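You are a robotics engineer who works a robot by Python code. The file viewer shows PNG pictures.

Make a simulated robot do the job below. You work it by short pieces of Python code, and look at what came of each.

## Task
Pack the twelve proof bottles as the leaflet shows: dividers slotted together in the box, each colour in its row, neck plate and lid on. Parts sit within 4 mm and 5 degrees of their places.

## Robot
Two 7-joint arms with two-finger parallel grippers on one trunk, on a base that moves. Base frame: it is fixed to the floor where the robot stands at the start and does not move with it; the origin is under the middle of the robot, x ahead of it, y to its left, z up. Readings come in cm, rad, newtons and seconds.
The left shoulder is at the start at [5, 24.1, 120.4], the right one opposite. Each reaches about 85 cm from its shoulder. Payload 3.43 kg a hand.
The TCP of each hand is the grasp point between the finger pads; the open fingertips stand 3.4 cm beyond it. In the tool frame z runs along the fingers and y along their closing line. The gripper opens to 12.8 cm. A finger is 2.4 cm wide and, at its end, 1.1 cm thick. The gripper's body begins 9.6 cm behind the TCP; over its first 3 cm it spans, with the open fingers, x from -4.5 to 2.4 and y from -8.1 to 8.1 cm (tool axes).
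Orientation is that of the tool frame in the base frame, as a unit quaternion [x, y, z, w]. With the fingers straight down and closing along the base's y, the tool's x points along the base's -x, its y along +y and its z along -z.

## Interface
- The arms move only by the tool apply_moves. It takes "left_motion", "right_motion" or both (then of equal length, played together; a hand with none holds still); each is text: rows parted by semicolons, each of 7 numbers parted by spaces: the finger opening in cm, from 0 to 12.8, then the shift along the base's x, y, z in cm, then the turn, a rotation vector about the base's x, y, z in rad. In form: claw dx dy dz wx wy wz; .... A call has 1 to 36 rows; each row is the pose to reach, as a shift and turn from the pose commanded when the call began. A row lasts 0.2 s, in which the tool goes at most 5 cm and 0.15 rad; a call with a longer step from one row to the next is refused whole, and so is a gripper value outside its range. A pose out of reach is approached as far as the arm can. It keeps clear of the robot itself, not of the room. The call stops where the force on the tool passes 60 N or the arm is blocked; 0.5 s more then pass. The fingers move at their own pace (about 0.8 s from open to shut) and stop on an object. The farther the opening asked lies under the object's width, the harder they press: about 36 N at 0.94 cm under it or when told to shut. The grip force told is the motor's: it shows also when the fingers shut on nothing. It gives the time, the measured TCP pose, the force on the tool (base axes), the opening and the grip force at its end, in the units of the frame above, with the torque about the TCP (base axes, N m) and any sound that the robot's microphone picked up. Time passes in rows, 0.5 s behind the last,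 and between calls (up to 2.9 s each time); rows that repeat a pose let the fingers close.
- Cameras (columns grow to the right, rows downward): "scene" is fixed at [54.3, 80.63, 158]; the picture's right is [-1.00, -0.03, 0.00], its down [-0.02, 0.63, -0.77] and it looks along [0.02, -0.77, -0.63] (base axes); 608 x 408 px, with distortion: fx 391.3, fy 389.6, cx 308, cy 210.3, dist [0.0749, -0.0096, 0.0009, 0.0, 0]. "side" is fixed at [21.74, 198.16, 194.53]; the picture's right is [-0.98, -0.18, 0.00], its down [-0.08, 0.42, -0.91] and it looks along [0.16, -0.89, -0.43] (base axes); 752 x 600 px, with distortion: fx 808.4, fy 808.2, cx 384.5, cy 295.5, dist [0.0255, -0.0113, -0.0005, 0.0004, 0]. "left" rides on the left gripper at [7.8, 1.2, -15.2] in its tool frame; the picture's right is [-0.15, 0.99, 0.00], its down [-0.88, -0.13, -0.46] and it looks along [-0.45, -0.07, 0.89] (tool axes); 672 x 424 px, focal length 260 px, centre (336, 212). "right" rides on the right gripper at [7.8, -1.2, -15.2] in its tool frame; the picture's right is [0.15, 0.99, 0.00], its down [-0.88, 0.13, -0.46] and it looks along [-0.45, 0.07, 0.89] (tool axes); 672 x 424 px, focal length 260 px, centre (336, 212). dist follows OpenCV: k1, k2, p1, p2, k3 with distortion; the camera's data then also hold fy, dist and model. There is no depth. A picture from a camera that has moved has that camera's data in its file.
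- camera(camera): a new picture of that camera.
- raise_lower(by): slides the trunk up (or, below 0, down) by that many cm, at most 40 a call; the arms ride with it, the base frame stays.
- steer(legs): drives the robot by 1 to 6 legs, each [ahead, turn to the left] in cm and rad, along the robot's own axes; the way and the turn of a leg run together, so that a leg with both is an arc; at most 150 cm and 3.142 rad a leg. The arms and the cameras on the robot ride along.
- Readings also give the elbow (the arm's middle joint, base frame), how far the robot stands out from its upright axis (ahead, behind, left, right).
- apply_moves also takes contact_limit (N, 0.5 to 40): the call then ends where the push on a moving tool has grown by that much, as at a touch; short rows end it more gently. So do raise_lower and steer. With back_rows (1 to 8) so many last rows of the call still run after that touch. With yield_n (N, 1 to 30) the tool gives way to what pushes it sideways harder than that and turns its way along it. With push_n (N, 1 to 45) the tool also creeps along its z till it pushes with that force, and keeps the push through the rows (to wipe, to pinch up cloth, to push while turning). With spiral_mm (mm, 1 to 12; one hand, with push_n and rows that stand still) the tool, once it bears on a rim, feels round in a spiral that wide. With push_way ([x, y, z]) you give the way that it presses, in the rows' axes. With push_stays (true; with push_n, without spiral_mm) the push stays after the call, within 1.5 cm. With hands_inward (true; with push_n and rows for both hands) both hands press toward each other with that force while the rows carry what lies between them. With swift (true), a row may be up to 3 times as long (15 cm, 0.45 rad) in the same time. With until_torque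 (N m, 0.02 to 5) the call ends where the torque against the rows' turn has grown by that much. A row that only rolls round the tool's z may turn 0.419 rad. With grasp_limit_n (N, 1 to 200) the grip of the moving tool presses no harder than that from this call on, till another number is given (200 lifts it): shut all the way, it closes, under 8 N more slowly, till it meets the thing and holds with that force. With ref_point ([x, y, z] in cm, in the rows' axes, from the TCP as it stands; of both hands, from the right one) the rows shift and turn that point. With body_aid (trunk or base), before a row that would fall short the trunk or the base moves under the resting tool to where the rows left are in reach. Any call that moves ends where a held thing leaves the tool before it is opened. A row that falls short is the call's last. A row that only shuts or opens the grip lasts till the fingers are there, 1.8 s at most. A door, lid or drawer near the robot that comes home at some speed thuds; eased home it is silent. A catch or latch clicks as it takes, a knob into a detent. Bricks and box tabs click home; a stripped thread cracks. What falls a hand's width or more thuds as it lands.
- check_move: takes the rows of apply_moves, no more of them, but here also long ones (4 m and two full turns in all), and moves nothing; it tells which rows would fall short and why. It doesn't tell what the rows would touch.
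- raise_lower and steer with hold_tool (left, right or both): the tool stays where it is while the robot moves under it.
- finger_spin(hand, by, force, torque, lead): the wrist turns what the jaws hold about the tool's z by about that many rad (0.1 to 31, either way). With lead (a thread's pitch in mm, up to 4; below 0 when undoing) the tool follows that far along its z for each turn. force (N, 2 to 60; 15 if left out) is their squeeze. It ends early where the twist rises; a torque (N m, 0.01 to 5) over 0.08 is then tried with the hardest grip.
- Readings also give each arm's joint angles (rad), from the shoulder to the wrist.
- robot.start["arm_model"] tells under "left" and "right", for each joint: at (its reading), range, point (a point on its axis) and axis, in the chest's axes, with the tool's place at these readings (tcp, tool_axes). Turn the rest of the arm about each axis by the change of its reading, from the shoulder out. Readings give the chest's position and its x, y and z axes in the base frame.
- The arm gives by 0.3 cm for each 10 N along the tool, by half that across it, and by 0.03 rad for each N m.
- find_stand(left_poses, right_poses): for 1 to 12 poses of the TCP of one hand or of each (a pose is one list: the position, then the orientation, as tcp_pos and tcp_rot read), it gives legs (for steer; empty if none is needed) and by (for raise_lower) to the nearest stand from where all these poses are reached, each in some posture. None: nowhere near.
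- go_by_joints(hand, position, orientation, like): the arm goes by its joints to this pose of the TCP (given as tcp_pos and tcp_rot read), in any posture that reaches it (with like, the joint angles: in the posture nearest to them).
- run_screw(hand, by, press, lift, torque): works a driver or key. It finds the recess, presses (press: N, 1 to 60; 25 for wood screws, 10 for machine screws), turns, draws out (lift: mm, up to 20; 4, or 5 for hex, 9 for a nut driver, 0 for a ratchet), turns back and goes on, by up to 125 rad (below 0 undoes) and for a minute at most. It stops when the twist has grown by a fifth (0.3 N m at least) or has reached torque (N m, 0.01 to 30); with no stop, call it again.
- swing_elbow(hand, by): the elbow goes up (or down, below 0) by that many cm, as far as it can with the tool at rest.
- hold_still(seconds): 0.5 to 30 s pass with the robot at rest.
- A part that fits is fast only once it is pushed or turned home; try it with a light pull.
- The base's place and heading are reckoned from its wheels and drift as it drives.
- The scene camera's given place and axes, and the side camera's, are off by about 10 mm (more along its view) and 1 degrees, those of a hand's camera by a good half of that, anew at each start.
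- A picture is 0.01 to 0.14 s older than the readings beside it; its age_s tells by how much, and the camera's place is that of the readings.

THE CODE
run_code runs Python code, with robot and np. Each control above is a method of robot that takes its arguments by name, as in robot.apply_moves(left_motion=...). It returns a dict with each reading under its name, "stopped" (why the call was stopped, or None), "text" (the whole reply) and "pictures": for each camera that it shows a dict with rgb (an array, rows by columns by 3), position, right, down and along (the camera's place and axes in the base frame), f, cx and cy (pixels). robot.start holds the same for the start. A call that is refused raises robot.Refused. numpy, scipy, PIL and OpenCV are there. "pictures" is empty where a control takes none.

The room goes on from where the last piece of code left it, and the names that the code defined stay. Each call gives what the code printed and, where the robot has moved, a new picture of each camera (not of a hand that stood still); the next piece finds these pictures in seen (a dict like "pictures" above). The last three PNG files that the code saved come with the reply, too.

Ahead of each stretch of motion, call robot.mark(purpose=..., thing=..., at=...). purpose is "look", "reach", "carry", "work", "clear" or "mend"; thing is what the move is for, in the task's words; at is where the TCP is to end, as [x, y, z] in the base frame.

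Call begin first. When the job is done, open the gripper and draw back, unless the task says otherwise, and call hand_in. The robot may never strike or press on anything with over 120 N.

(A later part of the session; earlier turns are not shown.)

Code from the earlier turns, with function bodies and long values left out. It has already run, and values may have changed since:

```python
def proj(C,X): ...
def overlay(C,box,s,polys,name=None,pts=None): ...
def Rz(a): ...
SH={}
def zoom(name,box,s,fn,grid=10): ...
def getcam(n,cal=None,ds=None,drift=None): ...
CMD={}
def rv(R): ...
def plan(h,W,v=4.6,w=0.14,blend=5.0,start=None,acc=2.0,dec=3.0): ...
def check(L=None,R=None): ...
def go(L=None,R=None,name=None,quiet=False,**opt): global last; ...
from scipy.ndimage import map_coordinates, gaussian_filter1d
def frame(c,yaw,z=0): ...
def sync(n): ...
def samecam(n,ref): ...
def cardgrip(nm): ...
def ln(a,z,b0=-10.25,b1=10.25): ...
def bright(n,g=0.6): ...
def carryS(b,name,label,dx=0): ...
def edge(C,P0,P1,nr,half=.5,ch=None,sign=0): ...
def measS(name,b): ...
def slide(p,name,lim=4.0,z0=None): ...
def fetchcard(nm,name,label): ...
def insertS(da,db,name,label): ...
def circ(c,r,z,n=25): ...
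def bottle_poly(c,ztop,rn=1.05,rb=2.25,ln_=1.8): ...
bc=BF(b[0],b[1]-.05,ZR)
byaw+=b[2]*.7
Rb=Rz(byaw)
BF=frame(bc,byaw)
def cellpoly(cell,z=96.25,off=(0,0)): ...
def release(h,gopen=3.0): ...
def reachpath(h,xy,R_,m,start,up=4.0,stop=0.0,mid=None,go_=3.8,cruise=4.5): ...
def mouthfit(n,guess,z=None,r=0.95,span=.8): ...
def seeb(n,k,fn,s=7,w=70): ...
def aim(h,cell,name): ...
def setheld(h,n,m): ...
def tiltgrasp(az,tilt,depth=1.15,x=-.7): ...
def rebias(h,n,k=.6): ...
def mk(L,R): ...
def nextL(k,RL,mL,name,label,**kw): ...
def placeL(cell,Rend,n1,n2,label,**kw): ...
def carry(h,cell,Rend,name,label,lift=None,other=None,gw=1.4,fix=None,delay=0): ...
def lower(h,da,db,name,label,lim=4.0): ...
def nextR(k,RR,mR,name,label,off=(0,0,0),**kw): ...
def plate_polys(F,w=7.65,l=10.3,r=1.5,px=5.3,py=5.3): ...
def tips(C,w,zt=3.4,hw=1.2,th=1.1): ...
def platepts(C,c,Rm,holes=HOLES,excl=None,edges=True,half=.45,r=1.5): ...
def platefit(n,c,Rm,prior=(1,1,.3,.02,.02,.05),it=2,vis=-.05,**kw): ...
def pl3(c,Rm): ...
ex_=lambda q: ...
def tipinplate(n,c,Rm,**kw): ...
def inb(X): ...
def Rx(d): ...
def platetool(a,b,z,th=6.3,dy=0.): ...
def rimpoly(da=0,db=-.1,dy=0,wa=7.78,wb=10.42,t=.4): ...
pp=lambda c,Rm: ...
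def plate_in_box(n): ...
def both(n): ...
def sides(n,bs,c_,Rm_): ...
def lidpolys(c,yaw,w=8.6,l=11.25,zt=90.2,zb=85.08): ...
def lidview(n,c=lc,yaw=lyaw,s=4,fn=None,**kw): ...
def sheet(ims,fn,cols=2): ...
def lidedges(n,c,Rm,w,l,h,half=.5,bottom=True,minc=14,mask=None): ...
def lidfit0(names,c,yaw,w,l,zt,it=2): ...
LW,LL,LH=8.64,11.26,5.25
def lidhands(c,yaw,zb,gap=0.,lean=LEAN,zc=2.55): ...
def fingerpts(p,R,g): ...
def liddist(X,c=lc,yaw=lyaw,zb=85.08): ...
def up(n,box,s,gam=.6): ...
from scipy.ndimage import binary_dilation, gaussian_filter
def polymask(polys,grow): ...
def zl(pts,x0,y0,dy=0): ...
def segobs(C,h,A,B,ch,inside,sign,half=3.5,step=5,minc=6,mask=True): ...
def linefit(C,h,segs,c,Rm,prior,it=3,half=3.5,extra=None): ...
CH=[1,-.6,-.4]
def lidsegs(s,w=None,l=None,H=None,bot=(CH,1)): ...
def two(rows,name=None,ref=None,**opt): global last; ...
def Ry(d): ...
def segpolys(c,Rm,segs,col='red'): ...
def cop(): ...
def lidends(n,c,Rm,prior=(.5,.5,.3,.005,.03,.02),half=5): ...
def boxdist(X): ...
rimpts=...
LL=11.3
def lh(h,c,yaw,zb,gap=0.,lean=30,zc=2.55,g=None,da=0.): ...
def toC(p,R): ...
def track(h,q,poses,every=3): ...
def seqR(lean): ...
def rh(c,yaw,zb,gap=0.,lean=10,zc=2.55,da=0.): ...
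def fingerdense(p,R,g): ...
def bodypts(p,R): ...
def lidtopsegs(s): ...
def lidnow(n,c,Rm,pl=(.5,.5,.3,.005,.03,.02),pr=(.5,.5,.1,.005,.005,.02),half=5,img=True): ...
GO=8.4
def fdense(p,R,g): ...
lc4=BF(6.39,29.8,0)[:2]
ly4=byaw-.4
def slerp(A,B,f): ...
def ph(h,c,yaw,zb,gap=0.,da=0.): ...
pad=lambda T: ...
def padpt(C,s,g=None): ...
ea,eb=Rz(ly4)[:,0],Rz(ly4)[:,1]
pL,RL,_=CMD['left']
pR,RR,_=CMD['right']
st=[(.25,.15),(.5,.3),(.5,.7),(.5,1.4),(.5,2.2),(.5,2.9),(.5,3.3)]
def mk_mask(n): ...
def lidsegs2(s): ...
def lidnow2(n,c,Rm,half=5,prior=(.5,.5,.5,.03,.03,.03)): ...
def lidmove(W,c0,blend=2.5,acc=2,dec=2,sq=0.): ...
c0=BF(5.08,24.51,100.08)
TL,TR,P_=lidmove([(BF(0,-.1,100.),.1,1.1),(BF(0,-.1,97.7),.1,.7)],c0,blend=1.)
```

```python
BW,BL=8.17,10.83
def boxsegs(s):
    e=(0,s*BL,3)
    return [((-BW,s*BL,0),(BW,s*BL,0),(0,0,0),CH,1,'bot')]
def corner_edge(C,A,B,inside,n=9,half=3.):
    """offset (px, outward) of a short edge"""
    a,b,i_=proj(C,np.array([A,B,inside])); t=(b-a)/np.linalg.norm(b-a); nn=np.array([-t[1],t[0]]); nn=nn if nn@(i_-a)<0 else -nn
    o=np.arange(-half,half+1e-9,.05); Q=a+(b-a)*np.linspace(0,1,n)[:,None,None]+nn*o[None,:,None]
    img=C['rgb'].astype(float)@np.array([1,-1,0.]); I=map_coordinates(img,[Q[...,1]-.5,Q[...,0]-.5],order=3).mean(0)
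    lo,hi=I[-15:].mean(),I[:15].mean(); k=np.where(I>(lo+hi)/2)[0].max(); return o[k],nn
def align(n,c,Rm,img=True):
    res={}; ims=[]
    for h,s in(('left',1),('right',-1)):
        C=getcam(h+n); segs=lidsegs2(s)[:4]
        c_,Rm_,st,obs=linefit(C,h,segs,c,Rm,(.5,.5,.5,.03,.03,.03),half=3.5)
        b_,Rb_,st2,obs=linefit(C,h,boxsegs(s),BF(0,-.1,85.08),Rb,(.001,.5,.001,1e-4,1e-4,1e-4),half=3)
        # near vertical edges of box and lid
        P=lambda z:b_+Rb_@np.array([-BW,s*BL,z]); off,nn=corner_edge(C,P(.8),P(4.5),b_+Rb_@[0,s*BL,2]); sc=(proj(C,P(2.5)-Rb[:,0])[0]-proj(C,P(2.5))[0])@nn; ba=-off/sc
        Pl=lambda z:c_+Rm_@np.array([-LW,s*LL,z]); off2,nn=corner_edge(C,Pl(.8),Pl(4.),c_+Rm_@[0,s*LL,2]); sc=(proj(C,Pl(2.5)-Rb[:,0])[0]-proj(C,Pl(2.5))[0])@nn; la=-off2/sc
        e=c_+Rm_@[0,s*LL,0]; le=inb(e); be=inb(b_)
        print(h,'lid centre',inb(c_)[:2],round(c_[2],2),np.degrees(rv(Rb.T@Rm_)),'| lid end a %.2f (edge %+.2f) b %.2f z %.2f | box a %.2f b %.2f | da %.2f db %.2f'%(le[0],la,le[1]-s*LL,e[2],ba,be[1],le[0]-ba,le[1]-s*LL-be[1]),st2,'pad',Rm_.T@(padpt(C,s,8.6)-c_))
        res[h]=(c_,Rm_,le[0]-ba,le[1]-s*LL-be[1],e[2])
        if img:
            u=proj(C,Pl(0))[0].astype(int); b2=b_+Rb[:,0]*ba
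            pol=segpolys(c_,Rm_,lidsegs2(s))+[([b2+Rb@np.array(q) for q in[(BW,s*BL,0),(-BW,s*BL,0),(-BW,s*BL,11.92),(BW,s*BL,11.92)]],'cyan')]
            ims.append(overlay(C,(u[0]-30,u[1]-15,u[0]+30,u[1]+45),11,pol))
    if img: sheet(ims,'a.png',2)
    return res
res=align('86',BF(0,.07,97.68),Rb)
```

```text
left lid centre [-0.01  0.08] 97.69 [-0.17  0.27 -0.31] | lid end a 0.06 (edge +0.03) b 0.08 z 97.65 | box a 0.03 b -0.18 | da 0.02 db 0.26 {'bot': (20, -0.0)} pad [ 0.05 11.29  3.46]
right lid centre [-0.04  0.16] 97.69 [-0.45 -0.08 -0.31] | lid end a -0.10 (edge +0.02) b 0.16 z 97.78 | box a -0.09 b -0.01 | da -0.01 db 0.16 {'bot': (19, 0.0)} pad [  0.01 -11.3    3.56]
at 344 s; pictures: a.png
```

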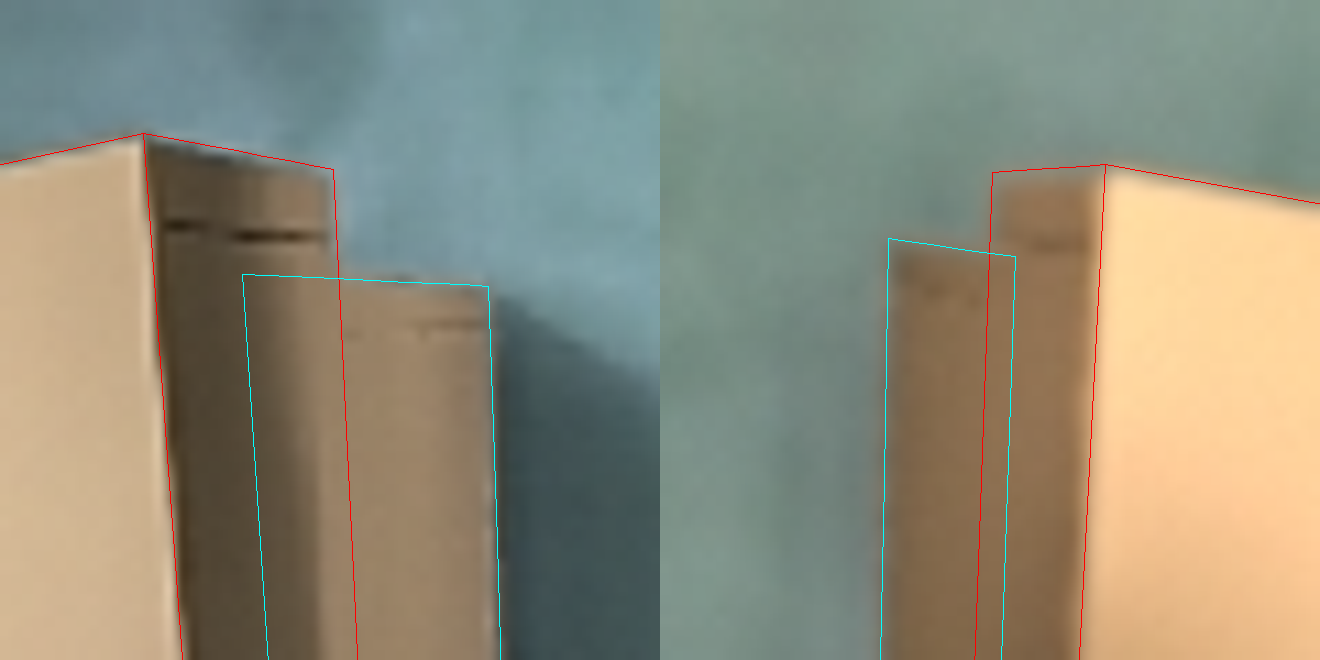

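```python
def lidstep(steps,name,**opt):
    """steps: (da,db,dz,dyaw deg) from the commanded pose"""
    c0=(CMD['left'][0]+CMD['right'][0])/2; T={}
    for h in('left','right'):
        p0,R0_,_=CMD[h]; T[h]=[(c0+Rb@[a,b,z]+Rz(y)@(p0-c0),Rz(y)@R0_,GO) for a,b,z,y in steps]
    go(T['left'],T['right'],name=name,**opt); cop()
lidstep([(0,-.1,-.2,0),(0,-.2,-.42,0)],'87')
res=align('87',BF(0,-.1,97.27),Rz(byaw-.3))
```

```text
t 344.7 stopped: None
  left [ 51.31 -21.82 105.46] err [ 0.28  0.63 -0.04] [ 2.37 -0.8  -0.05] F [5.7, 20.5, -0.3] M [0.92, -0.29, -0.02] w 8.67 9.7 q [1.775, 0.492, -1.573, 2.07, 1.815, -1.213, 1.454]
  right [ 46.43 -37.48 105.5 ] err [-0.21 -0.44  0.14] [-2.4   0.94 -0.07] F [-5.9, -20.3, 0.3] M [-0.89, 0.27, -0.03] w 8.65 10.3 q [1.829, 1.175, -1.58, 2.374, -1.26, 1.361, -1.82]
  | left joints allow a turn about the tool's z of: [4.363, -2.269]
  | right joints allow a turn about the tool's z of: [4.887, -1.222]
left Fa -0.7 Fb 21.3 Fz -0.3 centre of pressure a -0.1 Mb -0.00
right Fa 0.4 Fb -21.1 Fz 0.3 centre of pressure a 0.1 Mb -0.01
left lid centre [-0.01 -0.25] 97.31 [-0.34  0.24 -0.41] | lid end a 0.07 (edge +0.02) b -0.25 z 97.24 | box a 0.04 b -0.24 | da 0.03 db -0.01 {'bot': (21, 0.0)} pad [ 0.05 11.28  3.47]
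right lid centre [-0.06 -0.07] 97.28 [-0.64  0.06 -0.48] | lid end a -0.16 (edge +0.02) b -0.07 z 97.41 | box a -0.10 b 0.03 | da -0.06 db -0.10 {'bot': (19, -0.02)} pad [  0.01 -11.3    3.57]
at 345 s; pictures: scene, right, left, side, a.png
```

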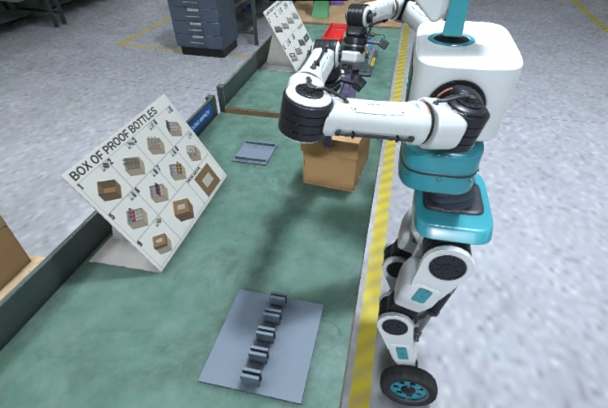

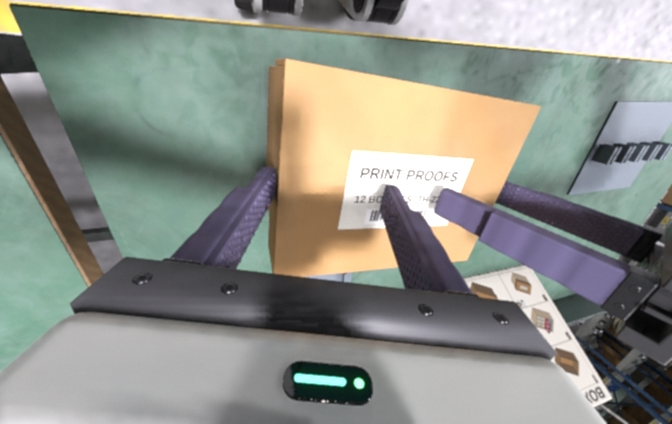

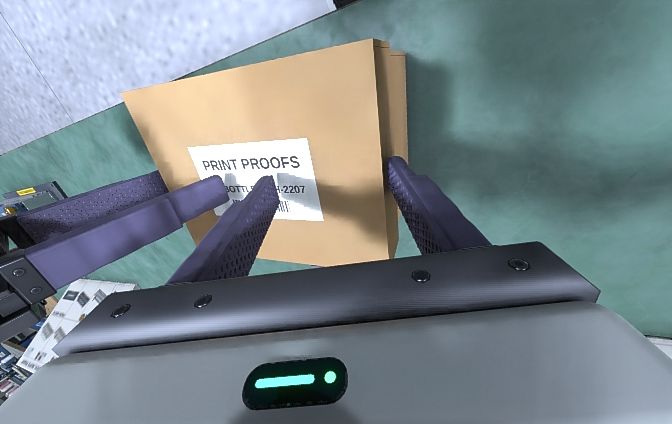

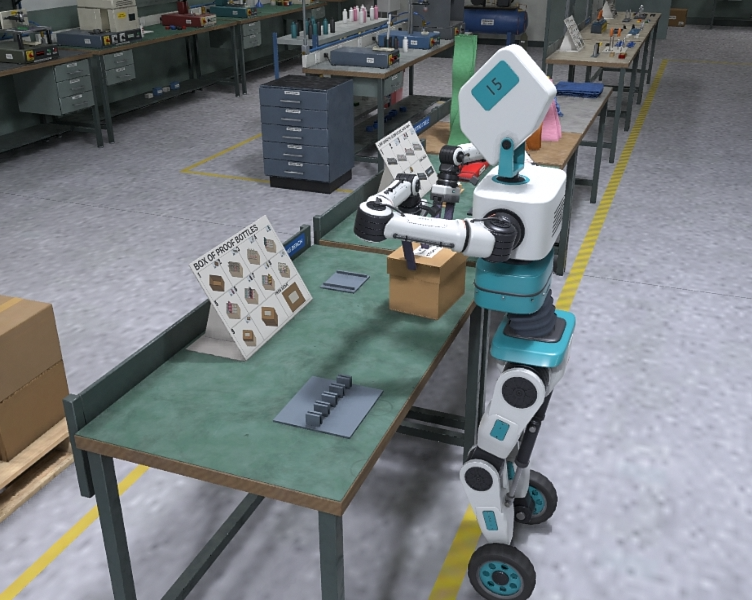

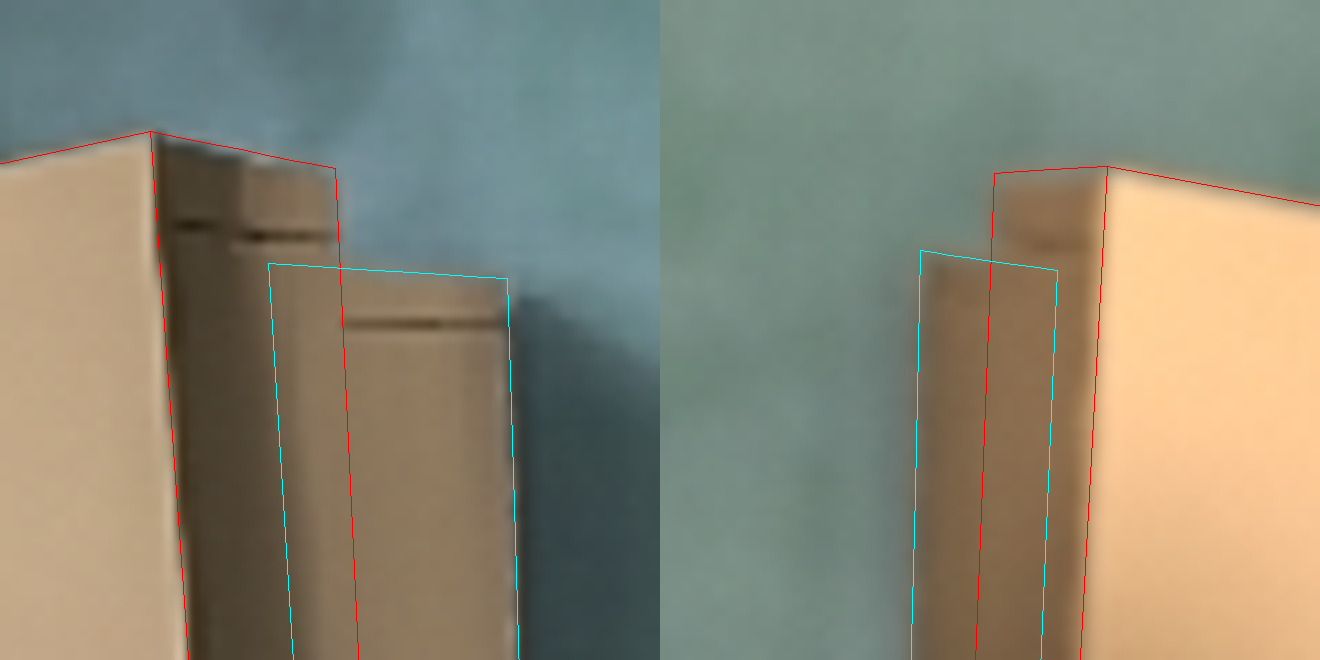

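```python
c0=(CMD['left'][0]+CMD['right'][0])/2; T={}
for h,ex in(('left',0),('right',-.12)):
    p0,R0_,_=CMD[h]; T[h]=[(c0+Rb@[.01,.03,z+ex]+Rz(.15)@(p0-c0),Rz(.15)@R0_,GO) for z in(-.1,-.3,-.5,-.65)]
go(T['left'],T['right'],name='88'); cop()
res=align('88',BF(0,-.1,96.65),Rz(byaw-.3))
```

```text
t 345.9 stopped: None
  left [ 51.37 -21.71 104.84] err [ 0.34  0.71 -0.01] [ 2.26 -0.78 -0.19] F [5.8, 18.8, -1.0] M [0.85, -0.15, -0.01] w 8.63 8.6 q [1.765, 0.496, -1.581, 2.075, 1.798, -1.203, 1.456]
  right [ 46.57 -37.52 104.69] err [-0.11 -0.5   0.1 ] [-2.2   0.78 -0.12] F [-6.7, -17.7, 0.2] M [-0.8, 0.19, 0.0] w 8.59 8.7 q [1.808, 1.18, -1.592, 2.375, -1.283, 1.346, -1.829]
  | left joints allow a turn about the tool's z of: [4.363, -2.269]
  | right joints allow a turn about the tool's z of: [4.887, -1.047]
left Fa 0.1 Fb 19.7 Fz -1.0 centre of pressure a -0.1 Mb 0.10
right Fa -1.3 Fb -18.9 Fz 0.2 centre of pressure a -0.0 Mb -0.05
left lid centre [ 0.04 -0.16] 96.63 [ 0.08  0.31 -0.17] | lid end a 0.08 (edge +0.03) b -0.16 z 96.65 | box a 0.03 b -0.19 | da 0.04 db 0.03 {'bot': (21, -0.0)} pad [ 0.05 11.29  3.47]
right lid centre [ 0.12 -0.02] 96.58 [-0.13 -0.03 -0.17] | lid end a 0.08 (edge +0.01) b -0.02 z 96.61 | box a 0.02 b 0.06 | da 0.06 db -0.08 {'bot': (20, -0.04)} pad [  0.   -11.31   3.58]
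at 346 s; pictures: scene, right, left, side, a.png
```

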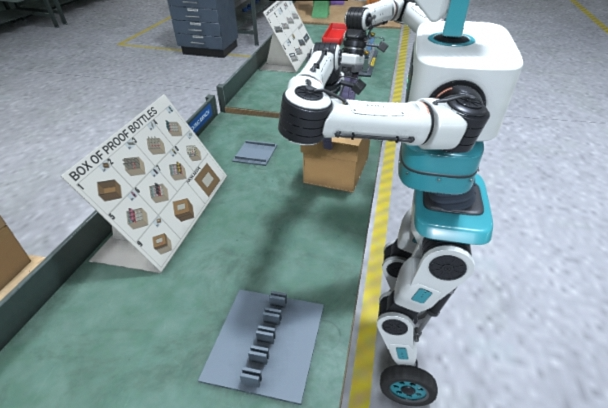

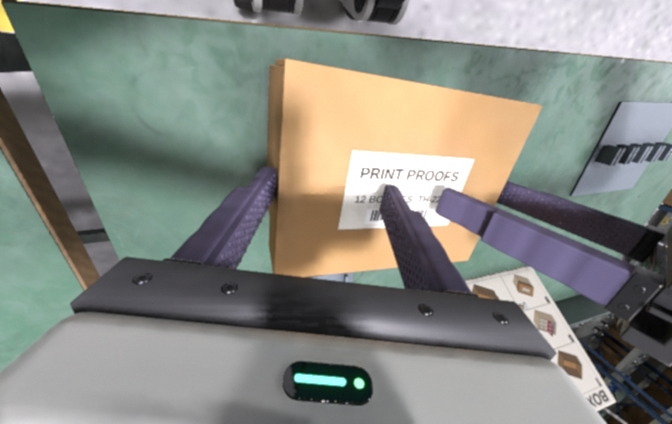

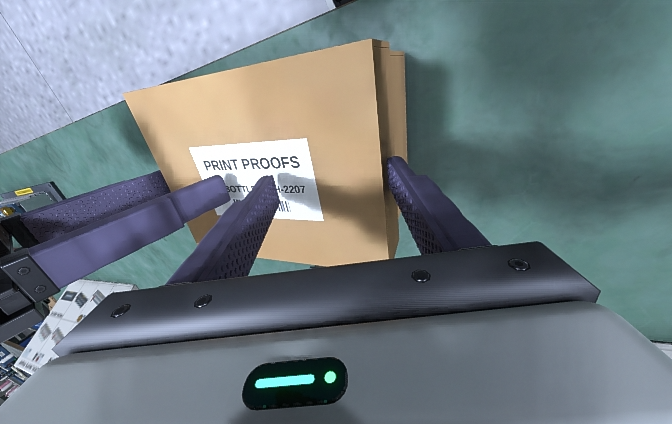

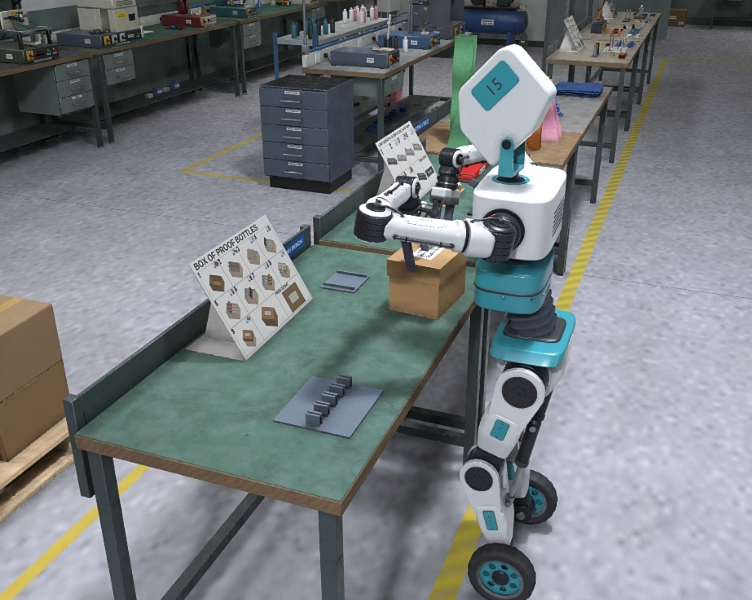

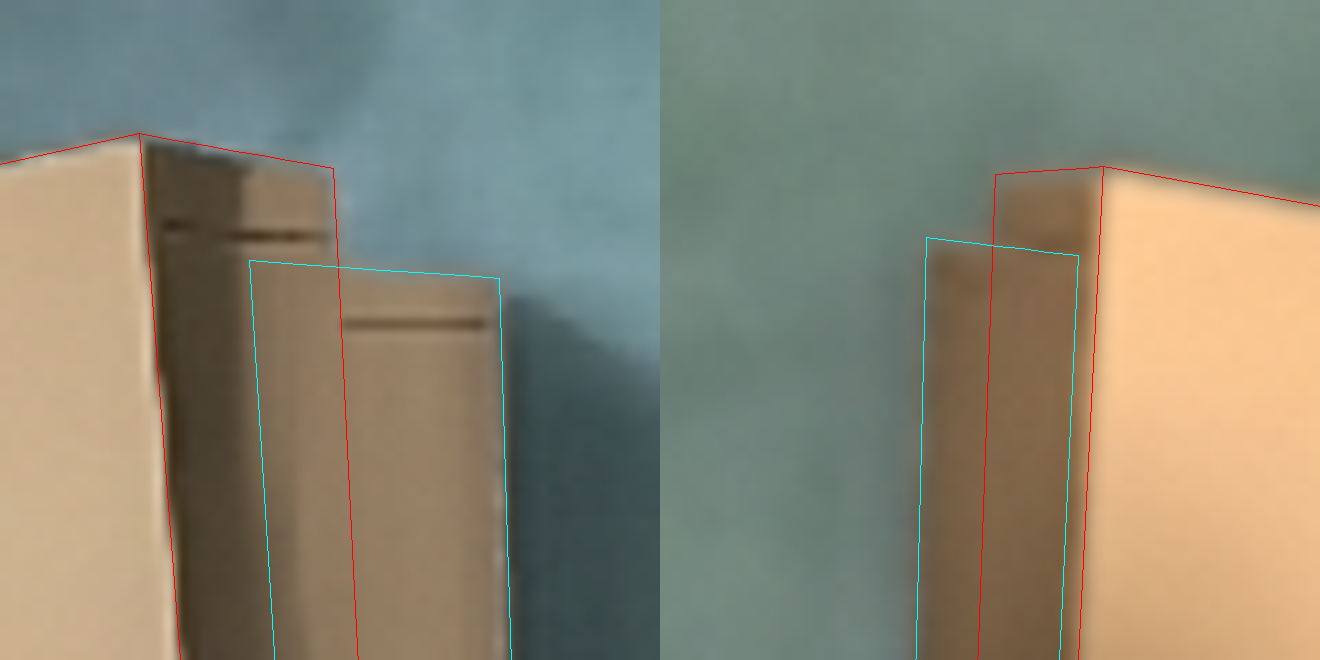

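```python
lidstep([(-.04,0,z,0) for z in(-.3,-.8,-1.3,-1.8,-2.3,-2.7,-3.0)],'89')
res=align('89',BF(0,-.1,93.6),Rz(byaw-.2))
```

```text
t 347.8 stopped: None
  left [ 51.16 -21.67 101.57] err [ 0.17  0.74 -0.28] [ 2.26 -0.78 -0.19] F [6.1, 18.3, -0.3] M [0.87, -0.29, 0.01] w 8.63 8.8 q [1.709, 0.494, -1.63, 2.096, 1.712, -1.157, 1.473]
  right [ 46.27 -37.56 101.78] err [-0.37 -0.56  0.19] [-2.2   0.78 -0.12] F [-5.0, -18.4, -0.4] M [-0.82, 0.26, 0.05] w 8.6 9.1 q [1.735, 1.192, -1.634, 2.4, -1.382, 1.288, -1.829]
  | left joints allow a turn about the tool's z of: [4.363, -1.571]
  | right joints allow a turn about the tool's z of: [4.887, -1.047]
left Fa 0.4 Fb 19.3 Fz -0.3 centre of pressure a 0.1 Mb -0.02
right Fa 0.6 Fb -19.1 Fz -0.4 centre of pressure a -0.3 Mb 0.01
left lid centre [-0.14 -0.16] 93.56 [-0.08  0.37 -0.1 ] | lid end a -0.12 (edge +0.03) b -0.16 z 93.54 | box a 0.03 b -0.11 | da -0.15 db -0.05 {'bot': (20, -0.02)} pad [ 0.05 11.28  3.43]
right lid centre [-0.24 -0.12] 93.6 [-0.54  0.01 -0.05] | lid end a -0.25 (edge +0.03) b -0.12 z 93.70 | box a -0.12 b 0.07 | da -0.14 db -0.20 {'bot': (19, 0.01)} pad [  0.01 -11.3    3.52]
at 348 s; pictures: scene, right, left, side, a.png
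```

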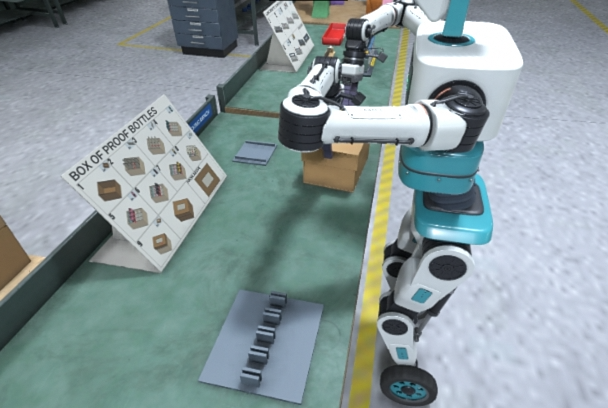

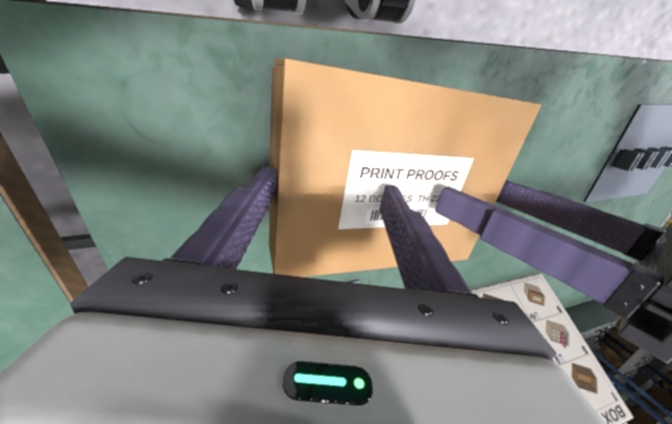

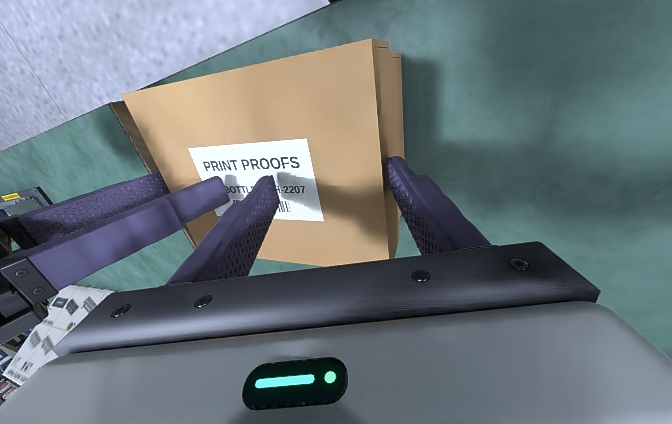

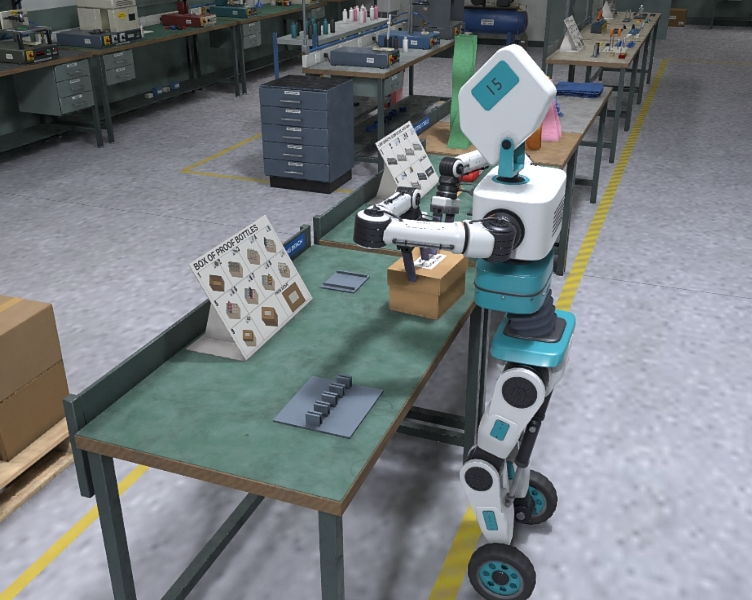

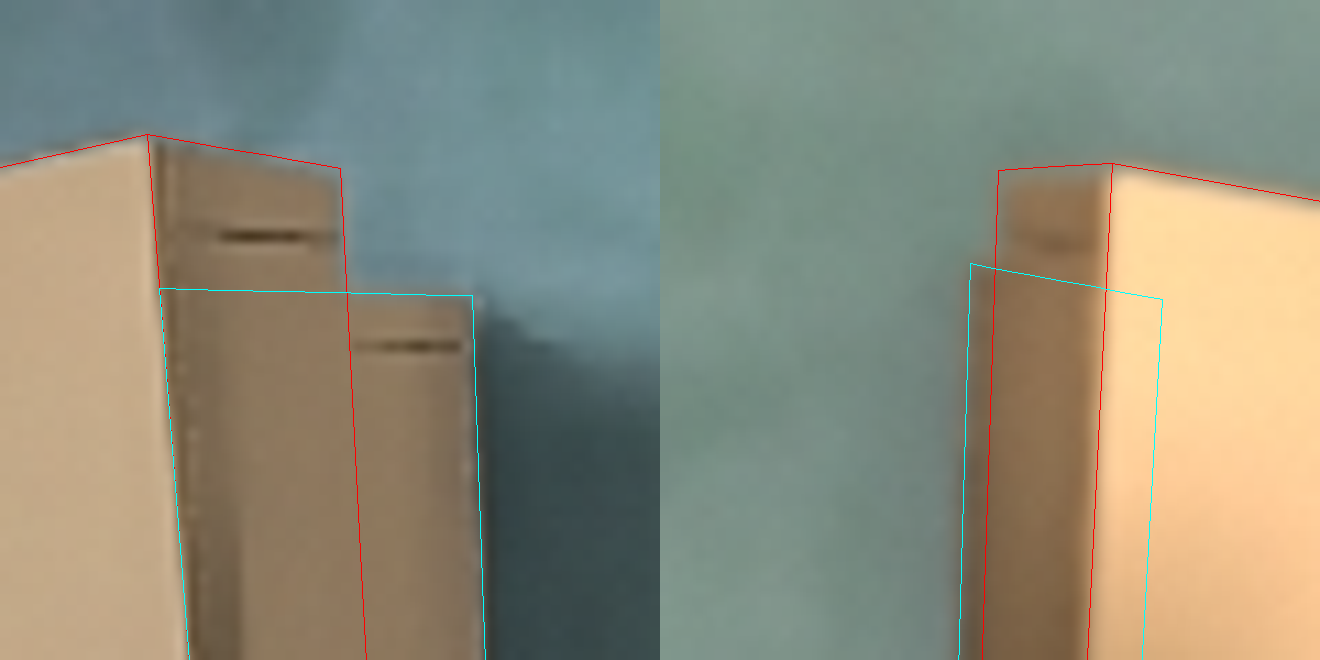

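```python
robot.mark(purpose='work',thing='lid',at=[float(x) for x in CMD['right'][0]-[0,0,.8]])
lidstep([(.06,.05,-.2,0),(.11,.08,-.4,0),(.11,.08,-.6,0),(.11,.08,-.8,0)],'90')
res=align('90',BF(0,-.1,93.2),Rz(byaw-.2))
```

```text
t 349.1 stopped: None
  left [ 51.31 -21.68 101.57] err [0.19 0.68 0.52] [ 2.32 -1.13 -0.13] F [3.7, 16.8, 11.4] M [1.08, -0.32, 0.07] w 8.57 6.9 q [1.71, 0.494, -1.642, 2.091, 1.705, -1.148, 1.468]
  right [ 46.47 -37.54 101.32] err [-0.3  -0.58  0.53] [-2.69  0.64 -0.27] F [-6.8, -18.4, 10.6] M [-1.12, 0.41, 0.03] w 8.57 7.7 q [1.723, 1.18, -1.641, 2.395, -1.407, 1.285, -1.824]
  | left joints allow a turn about the tool's z of: [4.363, -1.571]
  | right joints allow a turn about the tool's z of: [4.887, -1.047]
left Fa -1.4 Fb 17.1 Fz 11.4 centre of pressure a 0.4 Mb 0.01
right Fa -1.1 Fb -19.6 Fz 10.6 centre of pressure a -0.2 Mb 0.07
left lid centre [ 0.04 -0.13] 93.46 [ 0.14  0.01 -0.1 ] | lid end a 0.06 (edge +0.02) b -0.13 z 93.49 | box a 0.06 b -0.16 | da 0.01 db 0.03 {'bot': (20, 0.0)} pad [ 0.06 11.33  3.34]
right lid centre [ 0.01 -0.1 ] 93.46 [-0.19 -0.14 -0.09] | lid end a -0.01 (edge +0.03) b -0.10 z 93.49 | box a -0.04 b 0.00 | da 0.03 db -0.11 {'bot': (19, -0.0)} pad [  0.03 -11.32   3.34]
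at 349 s; pictures: scene, right, side, a.png
```

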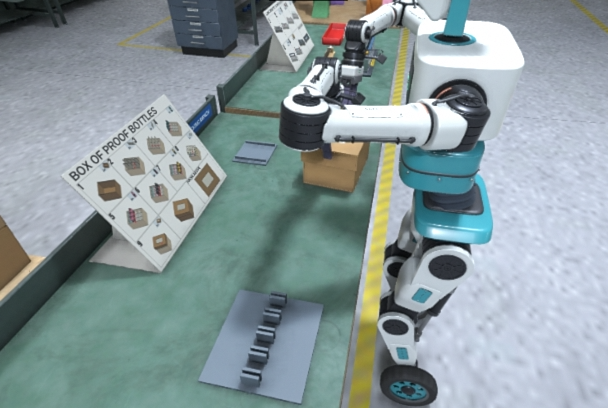

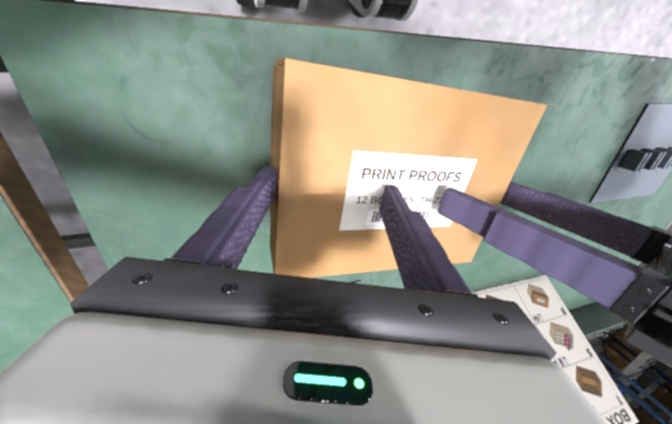

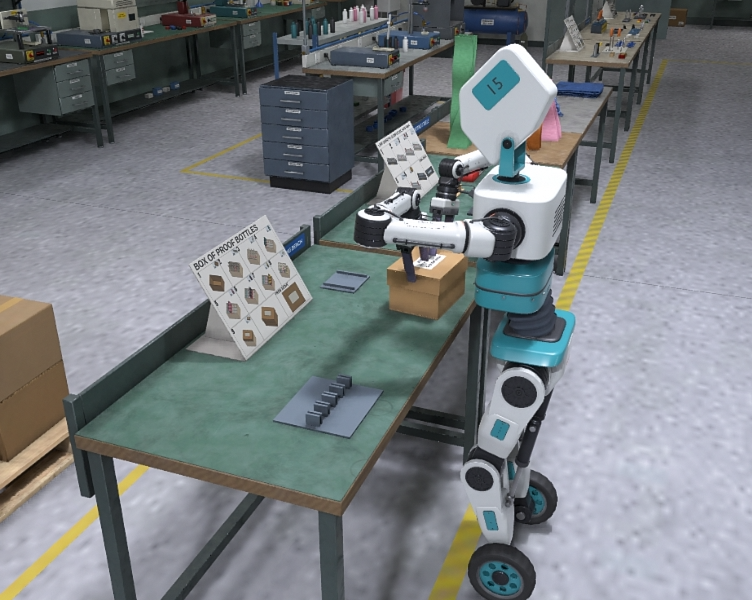

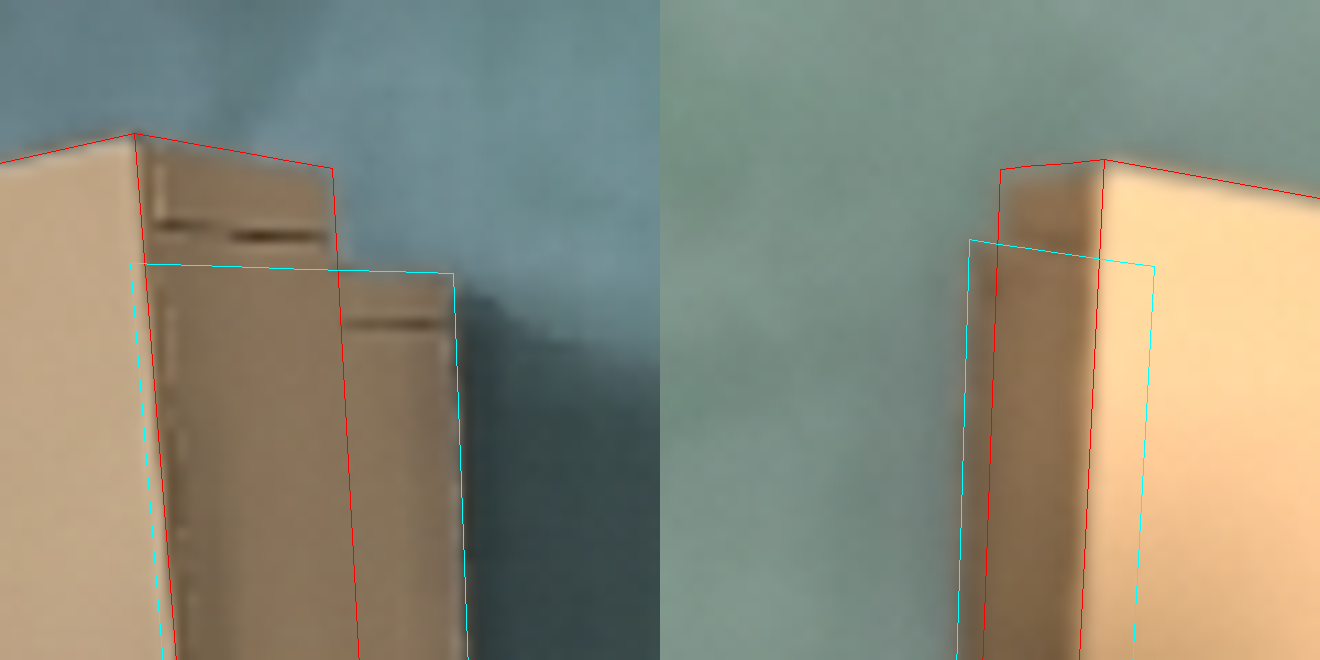

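```python
TT={}
for h,s in(('left',1),('right',-1)):
    p0,R0_,_=CMD[h]; e=s*Rb[:,1]
    pre=[(p0+e*o+[0,0,z],R0_,GO) for o,z in((.5,.25),(1.1,.45),(1.9,.7))]
    end=p0+e*(17 if s>0 else 13)+Rb[:,0]*3+[0,0,12]
    TT[h]=pre+plan(h,[(p0+e*5+[0,0,4],None,9.5,2.),(end,None,12.0,3.)],start=pre[-1],blend=2,acc=1)
print(check(TT['left'],TT['right']))
for h in TT: print(np.round([liddist(fdense(*r),BF(0,-.1,0)[:2],byaw-.1,93.47) for r in TT[h]],1))
robot.mark(purpose='clear',thing='lid',at=[float(x) for x in TT['right'][-1][0]])
go(TT['left'],TT['right'],name='91')
zoom('scene91',(280,95,400,200),8,'b.png'); zoom('side91',(370,225,490,330),8,'c.png')
```

```text
every row is in reach
[ 0.   0.   0.8  1.5  3.   4.6  6.6  8.1  9.8 11.8 13.6 14.7 15. ]
[ 0.   0.1  0.9  1.6  3.   4.4  6.3  8.2 10.1 11.7 12.8 13.2]
t 351.9 stopped: None
  left [ 58.77  -7.04 113.26] err [-0.14 -0.08  0.21] [-0.3  -0.42 -0.31] F [-0.5, -0.4, 0.2] M [-0.04, -0.03, 0.04] w 11.96 0.1 q [1.841, 0.962, -1.45, 1.99, 2.082, -1.477, 0.972]
  right [ 45.55 -50.07 112.84] err [-0.33  0.2   0.05] [ 0.06  0.21 -0.15] F [0.5, -0.1, 0.4] M [-0.01, 0.02, -0.03] w 11.96 0.1 q [1.874, 1.464, -1.407, 2.115, -1.049, 1.686, -2.258]
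  | left joints allow a turn about the tool's z of: [4.014, -2.094]
  | right joints allow a turn about the tool's z of: [5.236, -0.698]
at 352 s; pictures: scene, right, left, side, b.png, c.png
```

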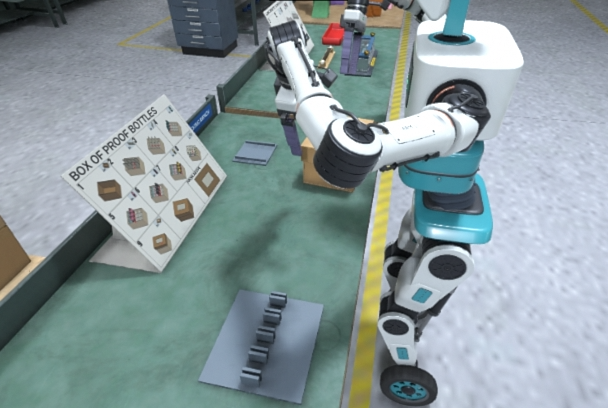

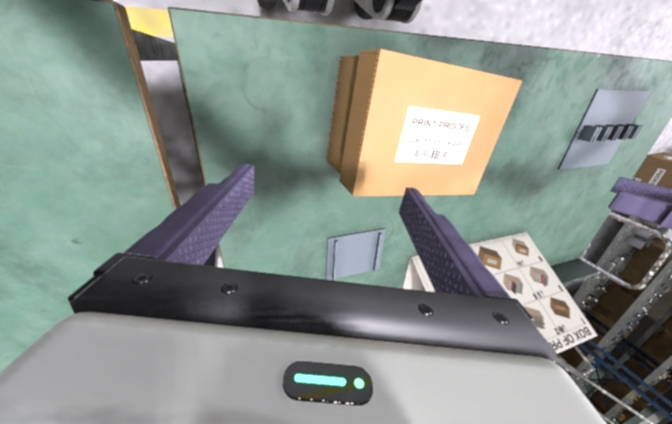

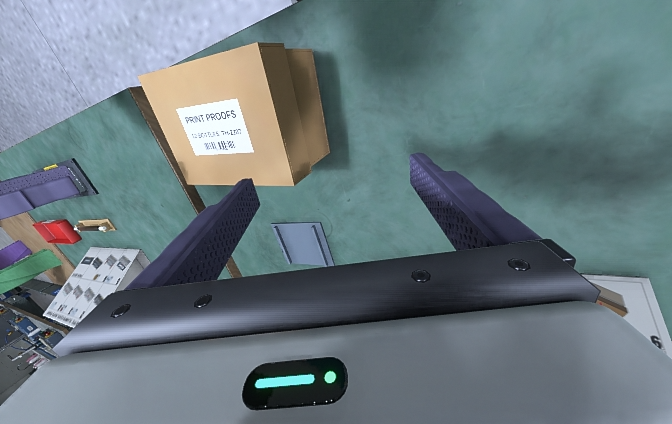

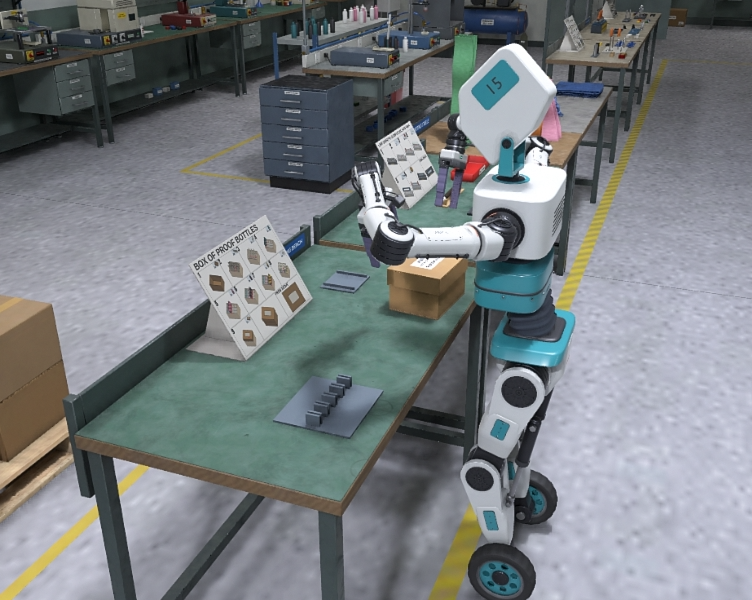

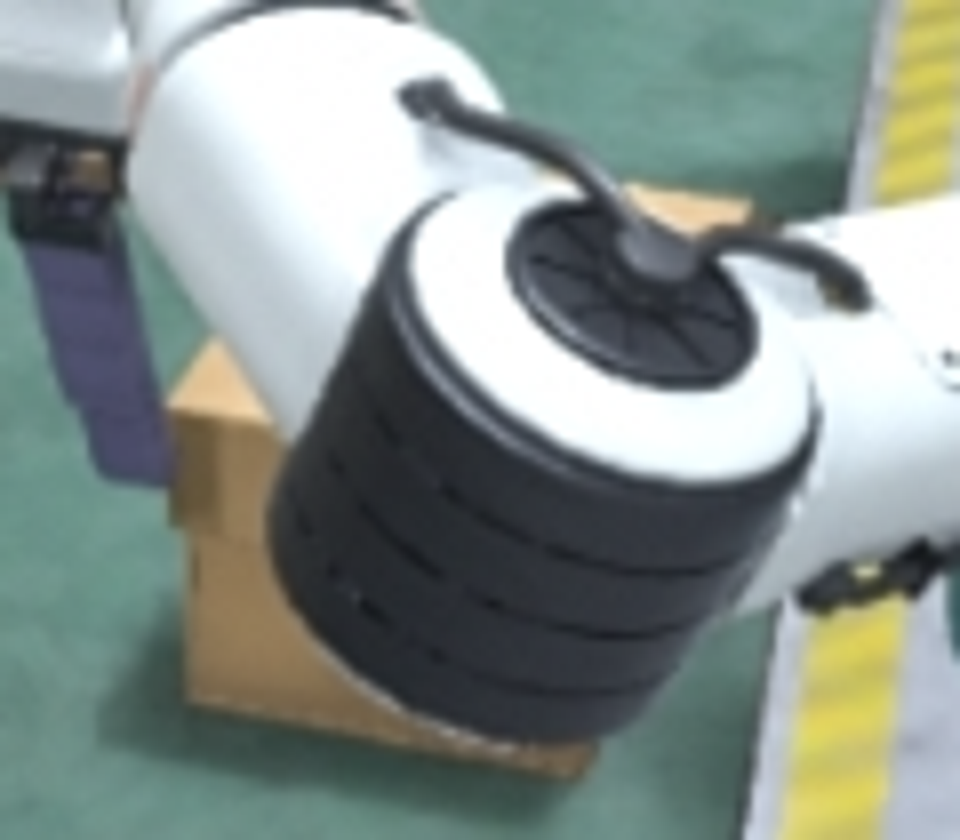

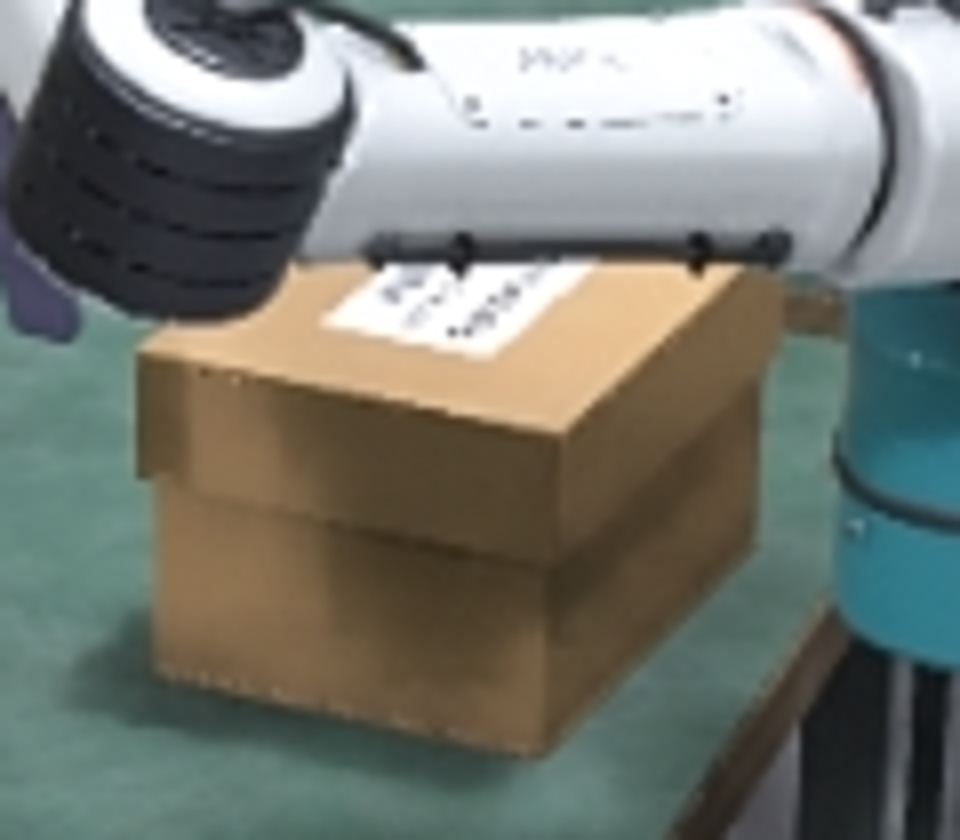

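```python
GM={h:mk_mask(h+'91') for h in('left','right')}
res=align('91',BF(0,-.1,93.47),Rz(byaw-.1),img=False)
ims=[]
for h,s in(('left',1),('right',-1)):
    C=getcam(h+'91'); c_,Rm_=res[h][:2]; F=frame(BF(0,-.1,0),byaw-.1,85.08)
    ims.append(overlay(C,(120,20,350,210) if s>0 else (310,30,540,220),3,segpolys(c_,Rm_,lidsegs2(s))+[([F(-BW,s*BL,93),F(-BW,s*BL),F(BW,s*BL),F(BW,s*BL,93)],'cyan')]))
sheet(ims,'a.png',2)
sheet([up('right74',(0,0,230,320),2.6,1),up('left76',(440,80,672,340),3,1)],'b.png',2)
```

```text
left lid centre [ 0.08 -0.04] 93.49 [ 0.08 -0.17  0.2 ] | lid end a 0.04 (edge +0.04) b -0.04 z 93.51 | box a 0.12 b -0.05 | da -0.08 db 0.00 {'bot': (20, 0.0)} pad [ 3.12 27.18 14.82]
right lid centre [-0.06 -0.25] 93.59 [-0.11 -0.16 -0.13] | lid end a -0.08 (edge +0.05) b -0.25 z 93.61 | box a -0.06 b -0.06 | da -0.03 db -0.19 {'bot': (20, 0.04)} pad [  2.88 -23.19  14.6 ]
at 352 s; pictures: a.png, b.png
```

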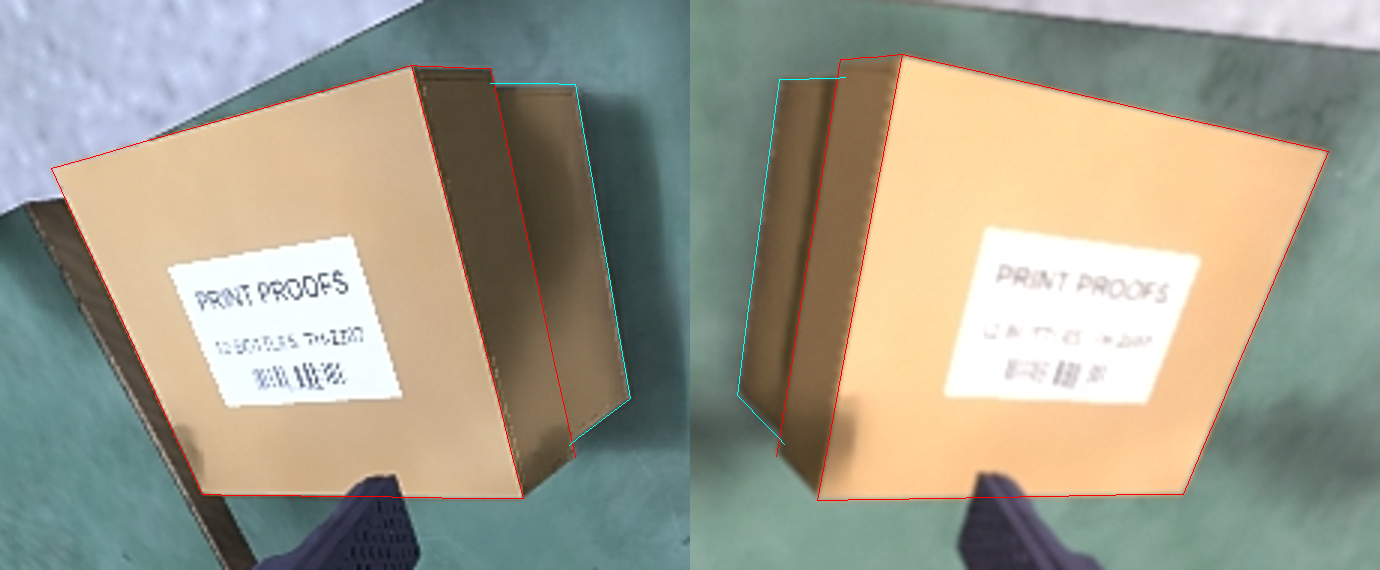

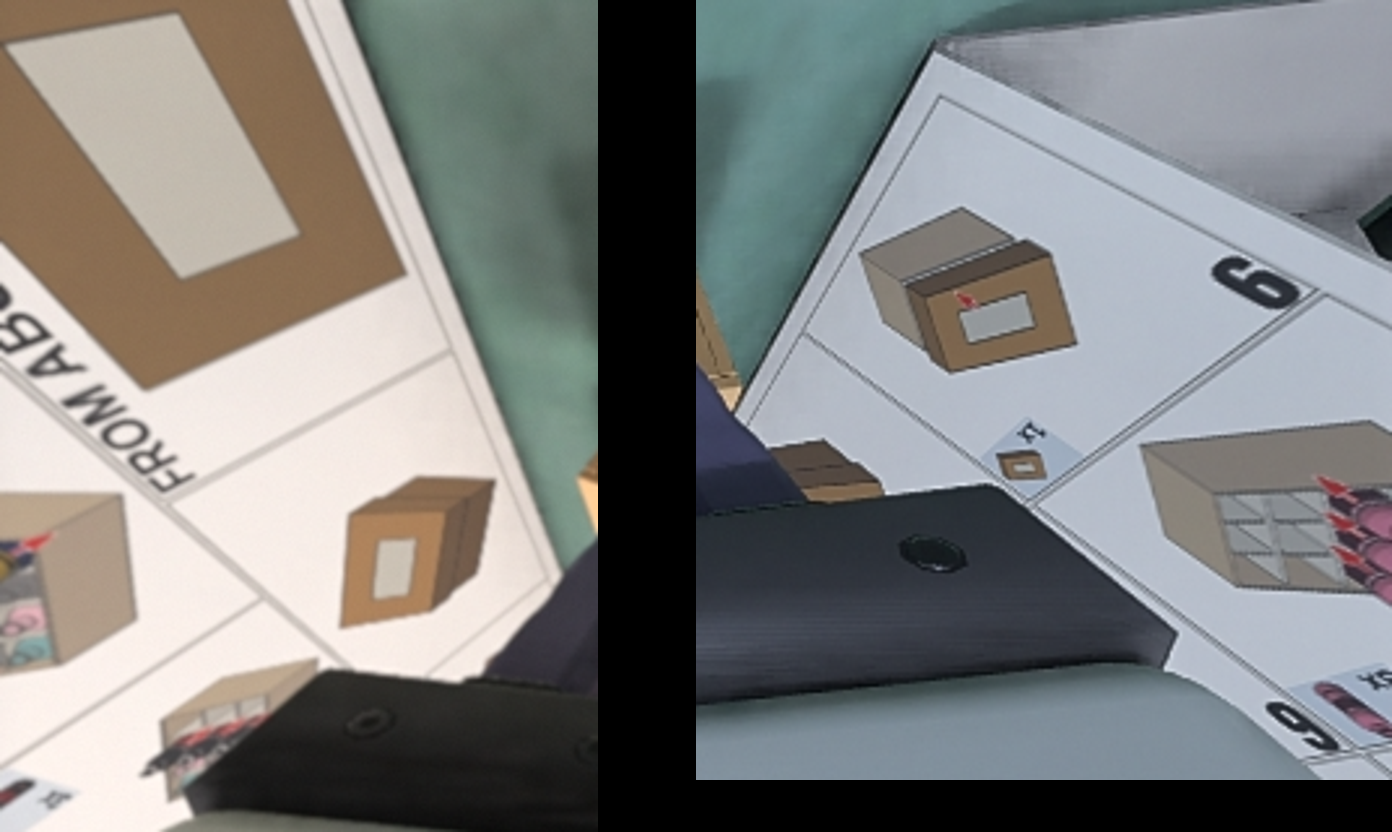

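Request:
hand_in()

```text
Handed in.
```

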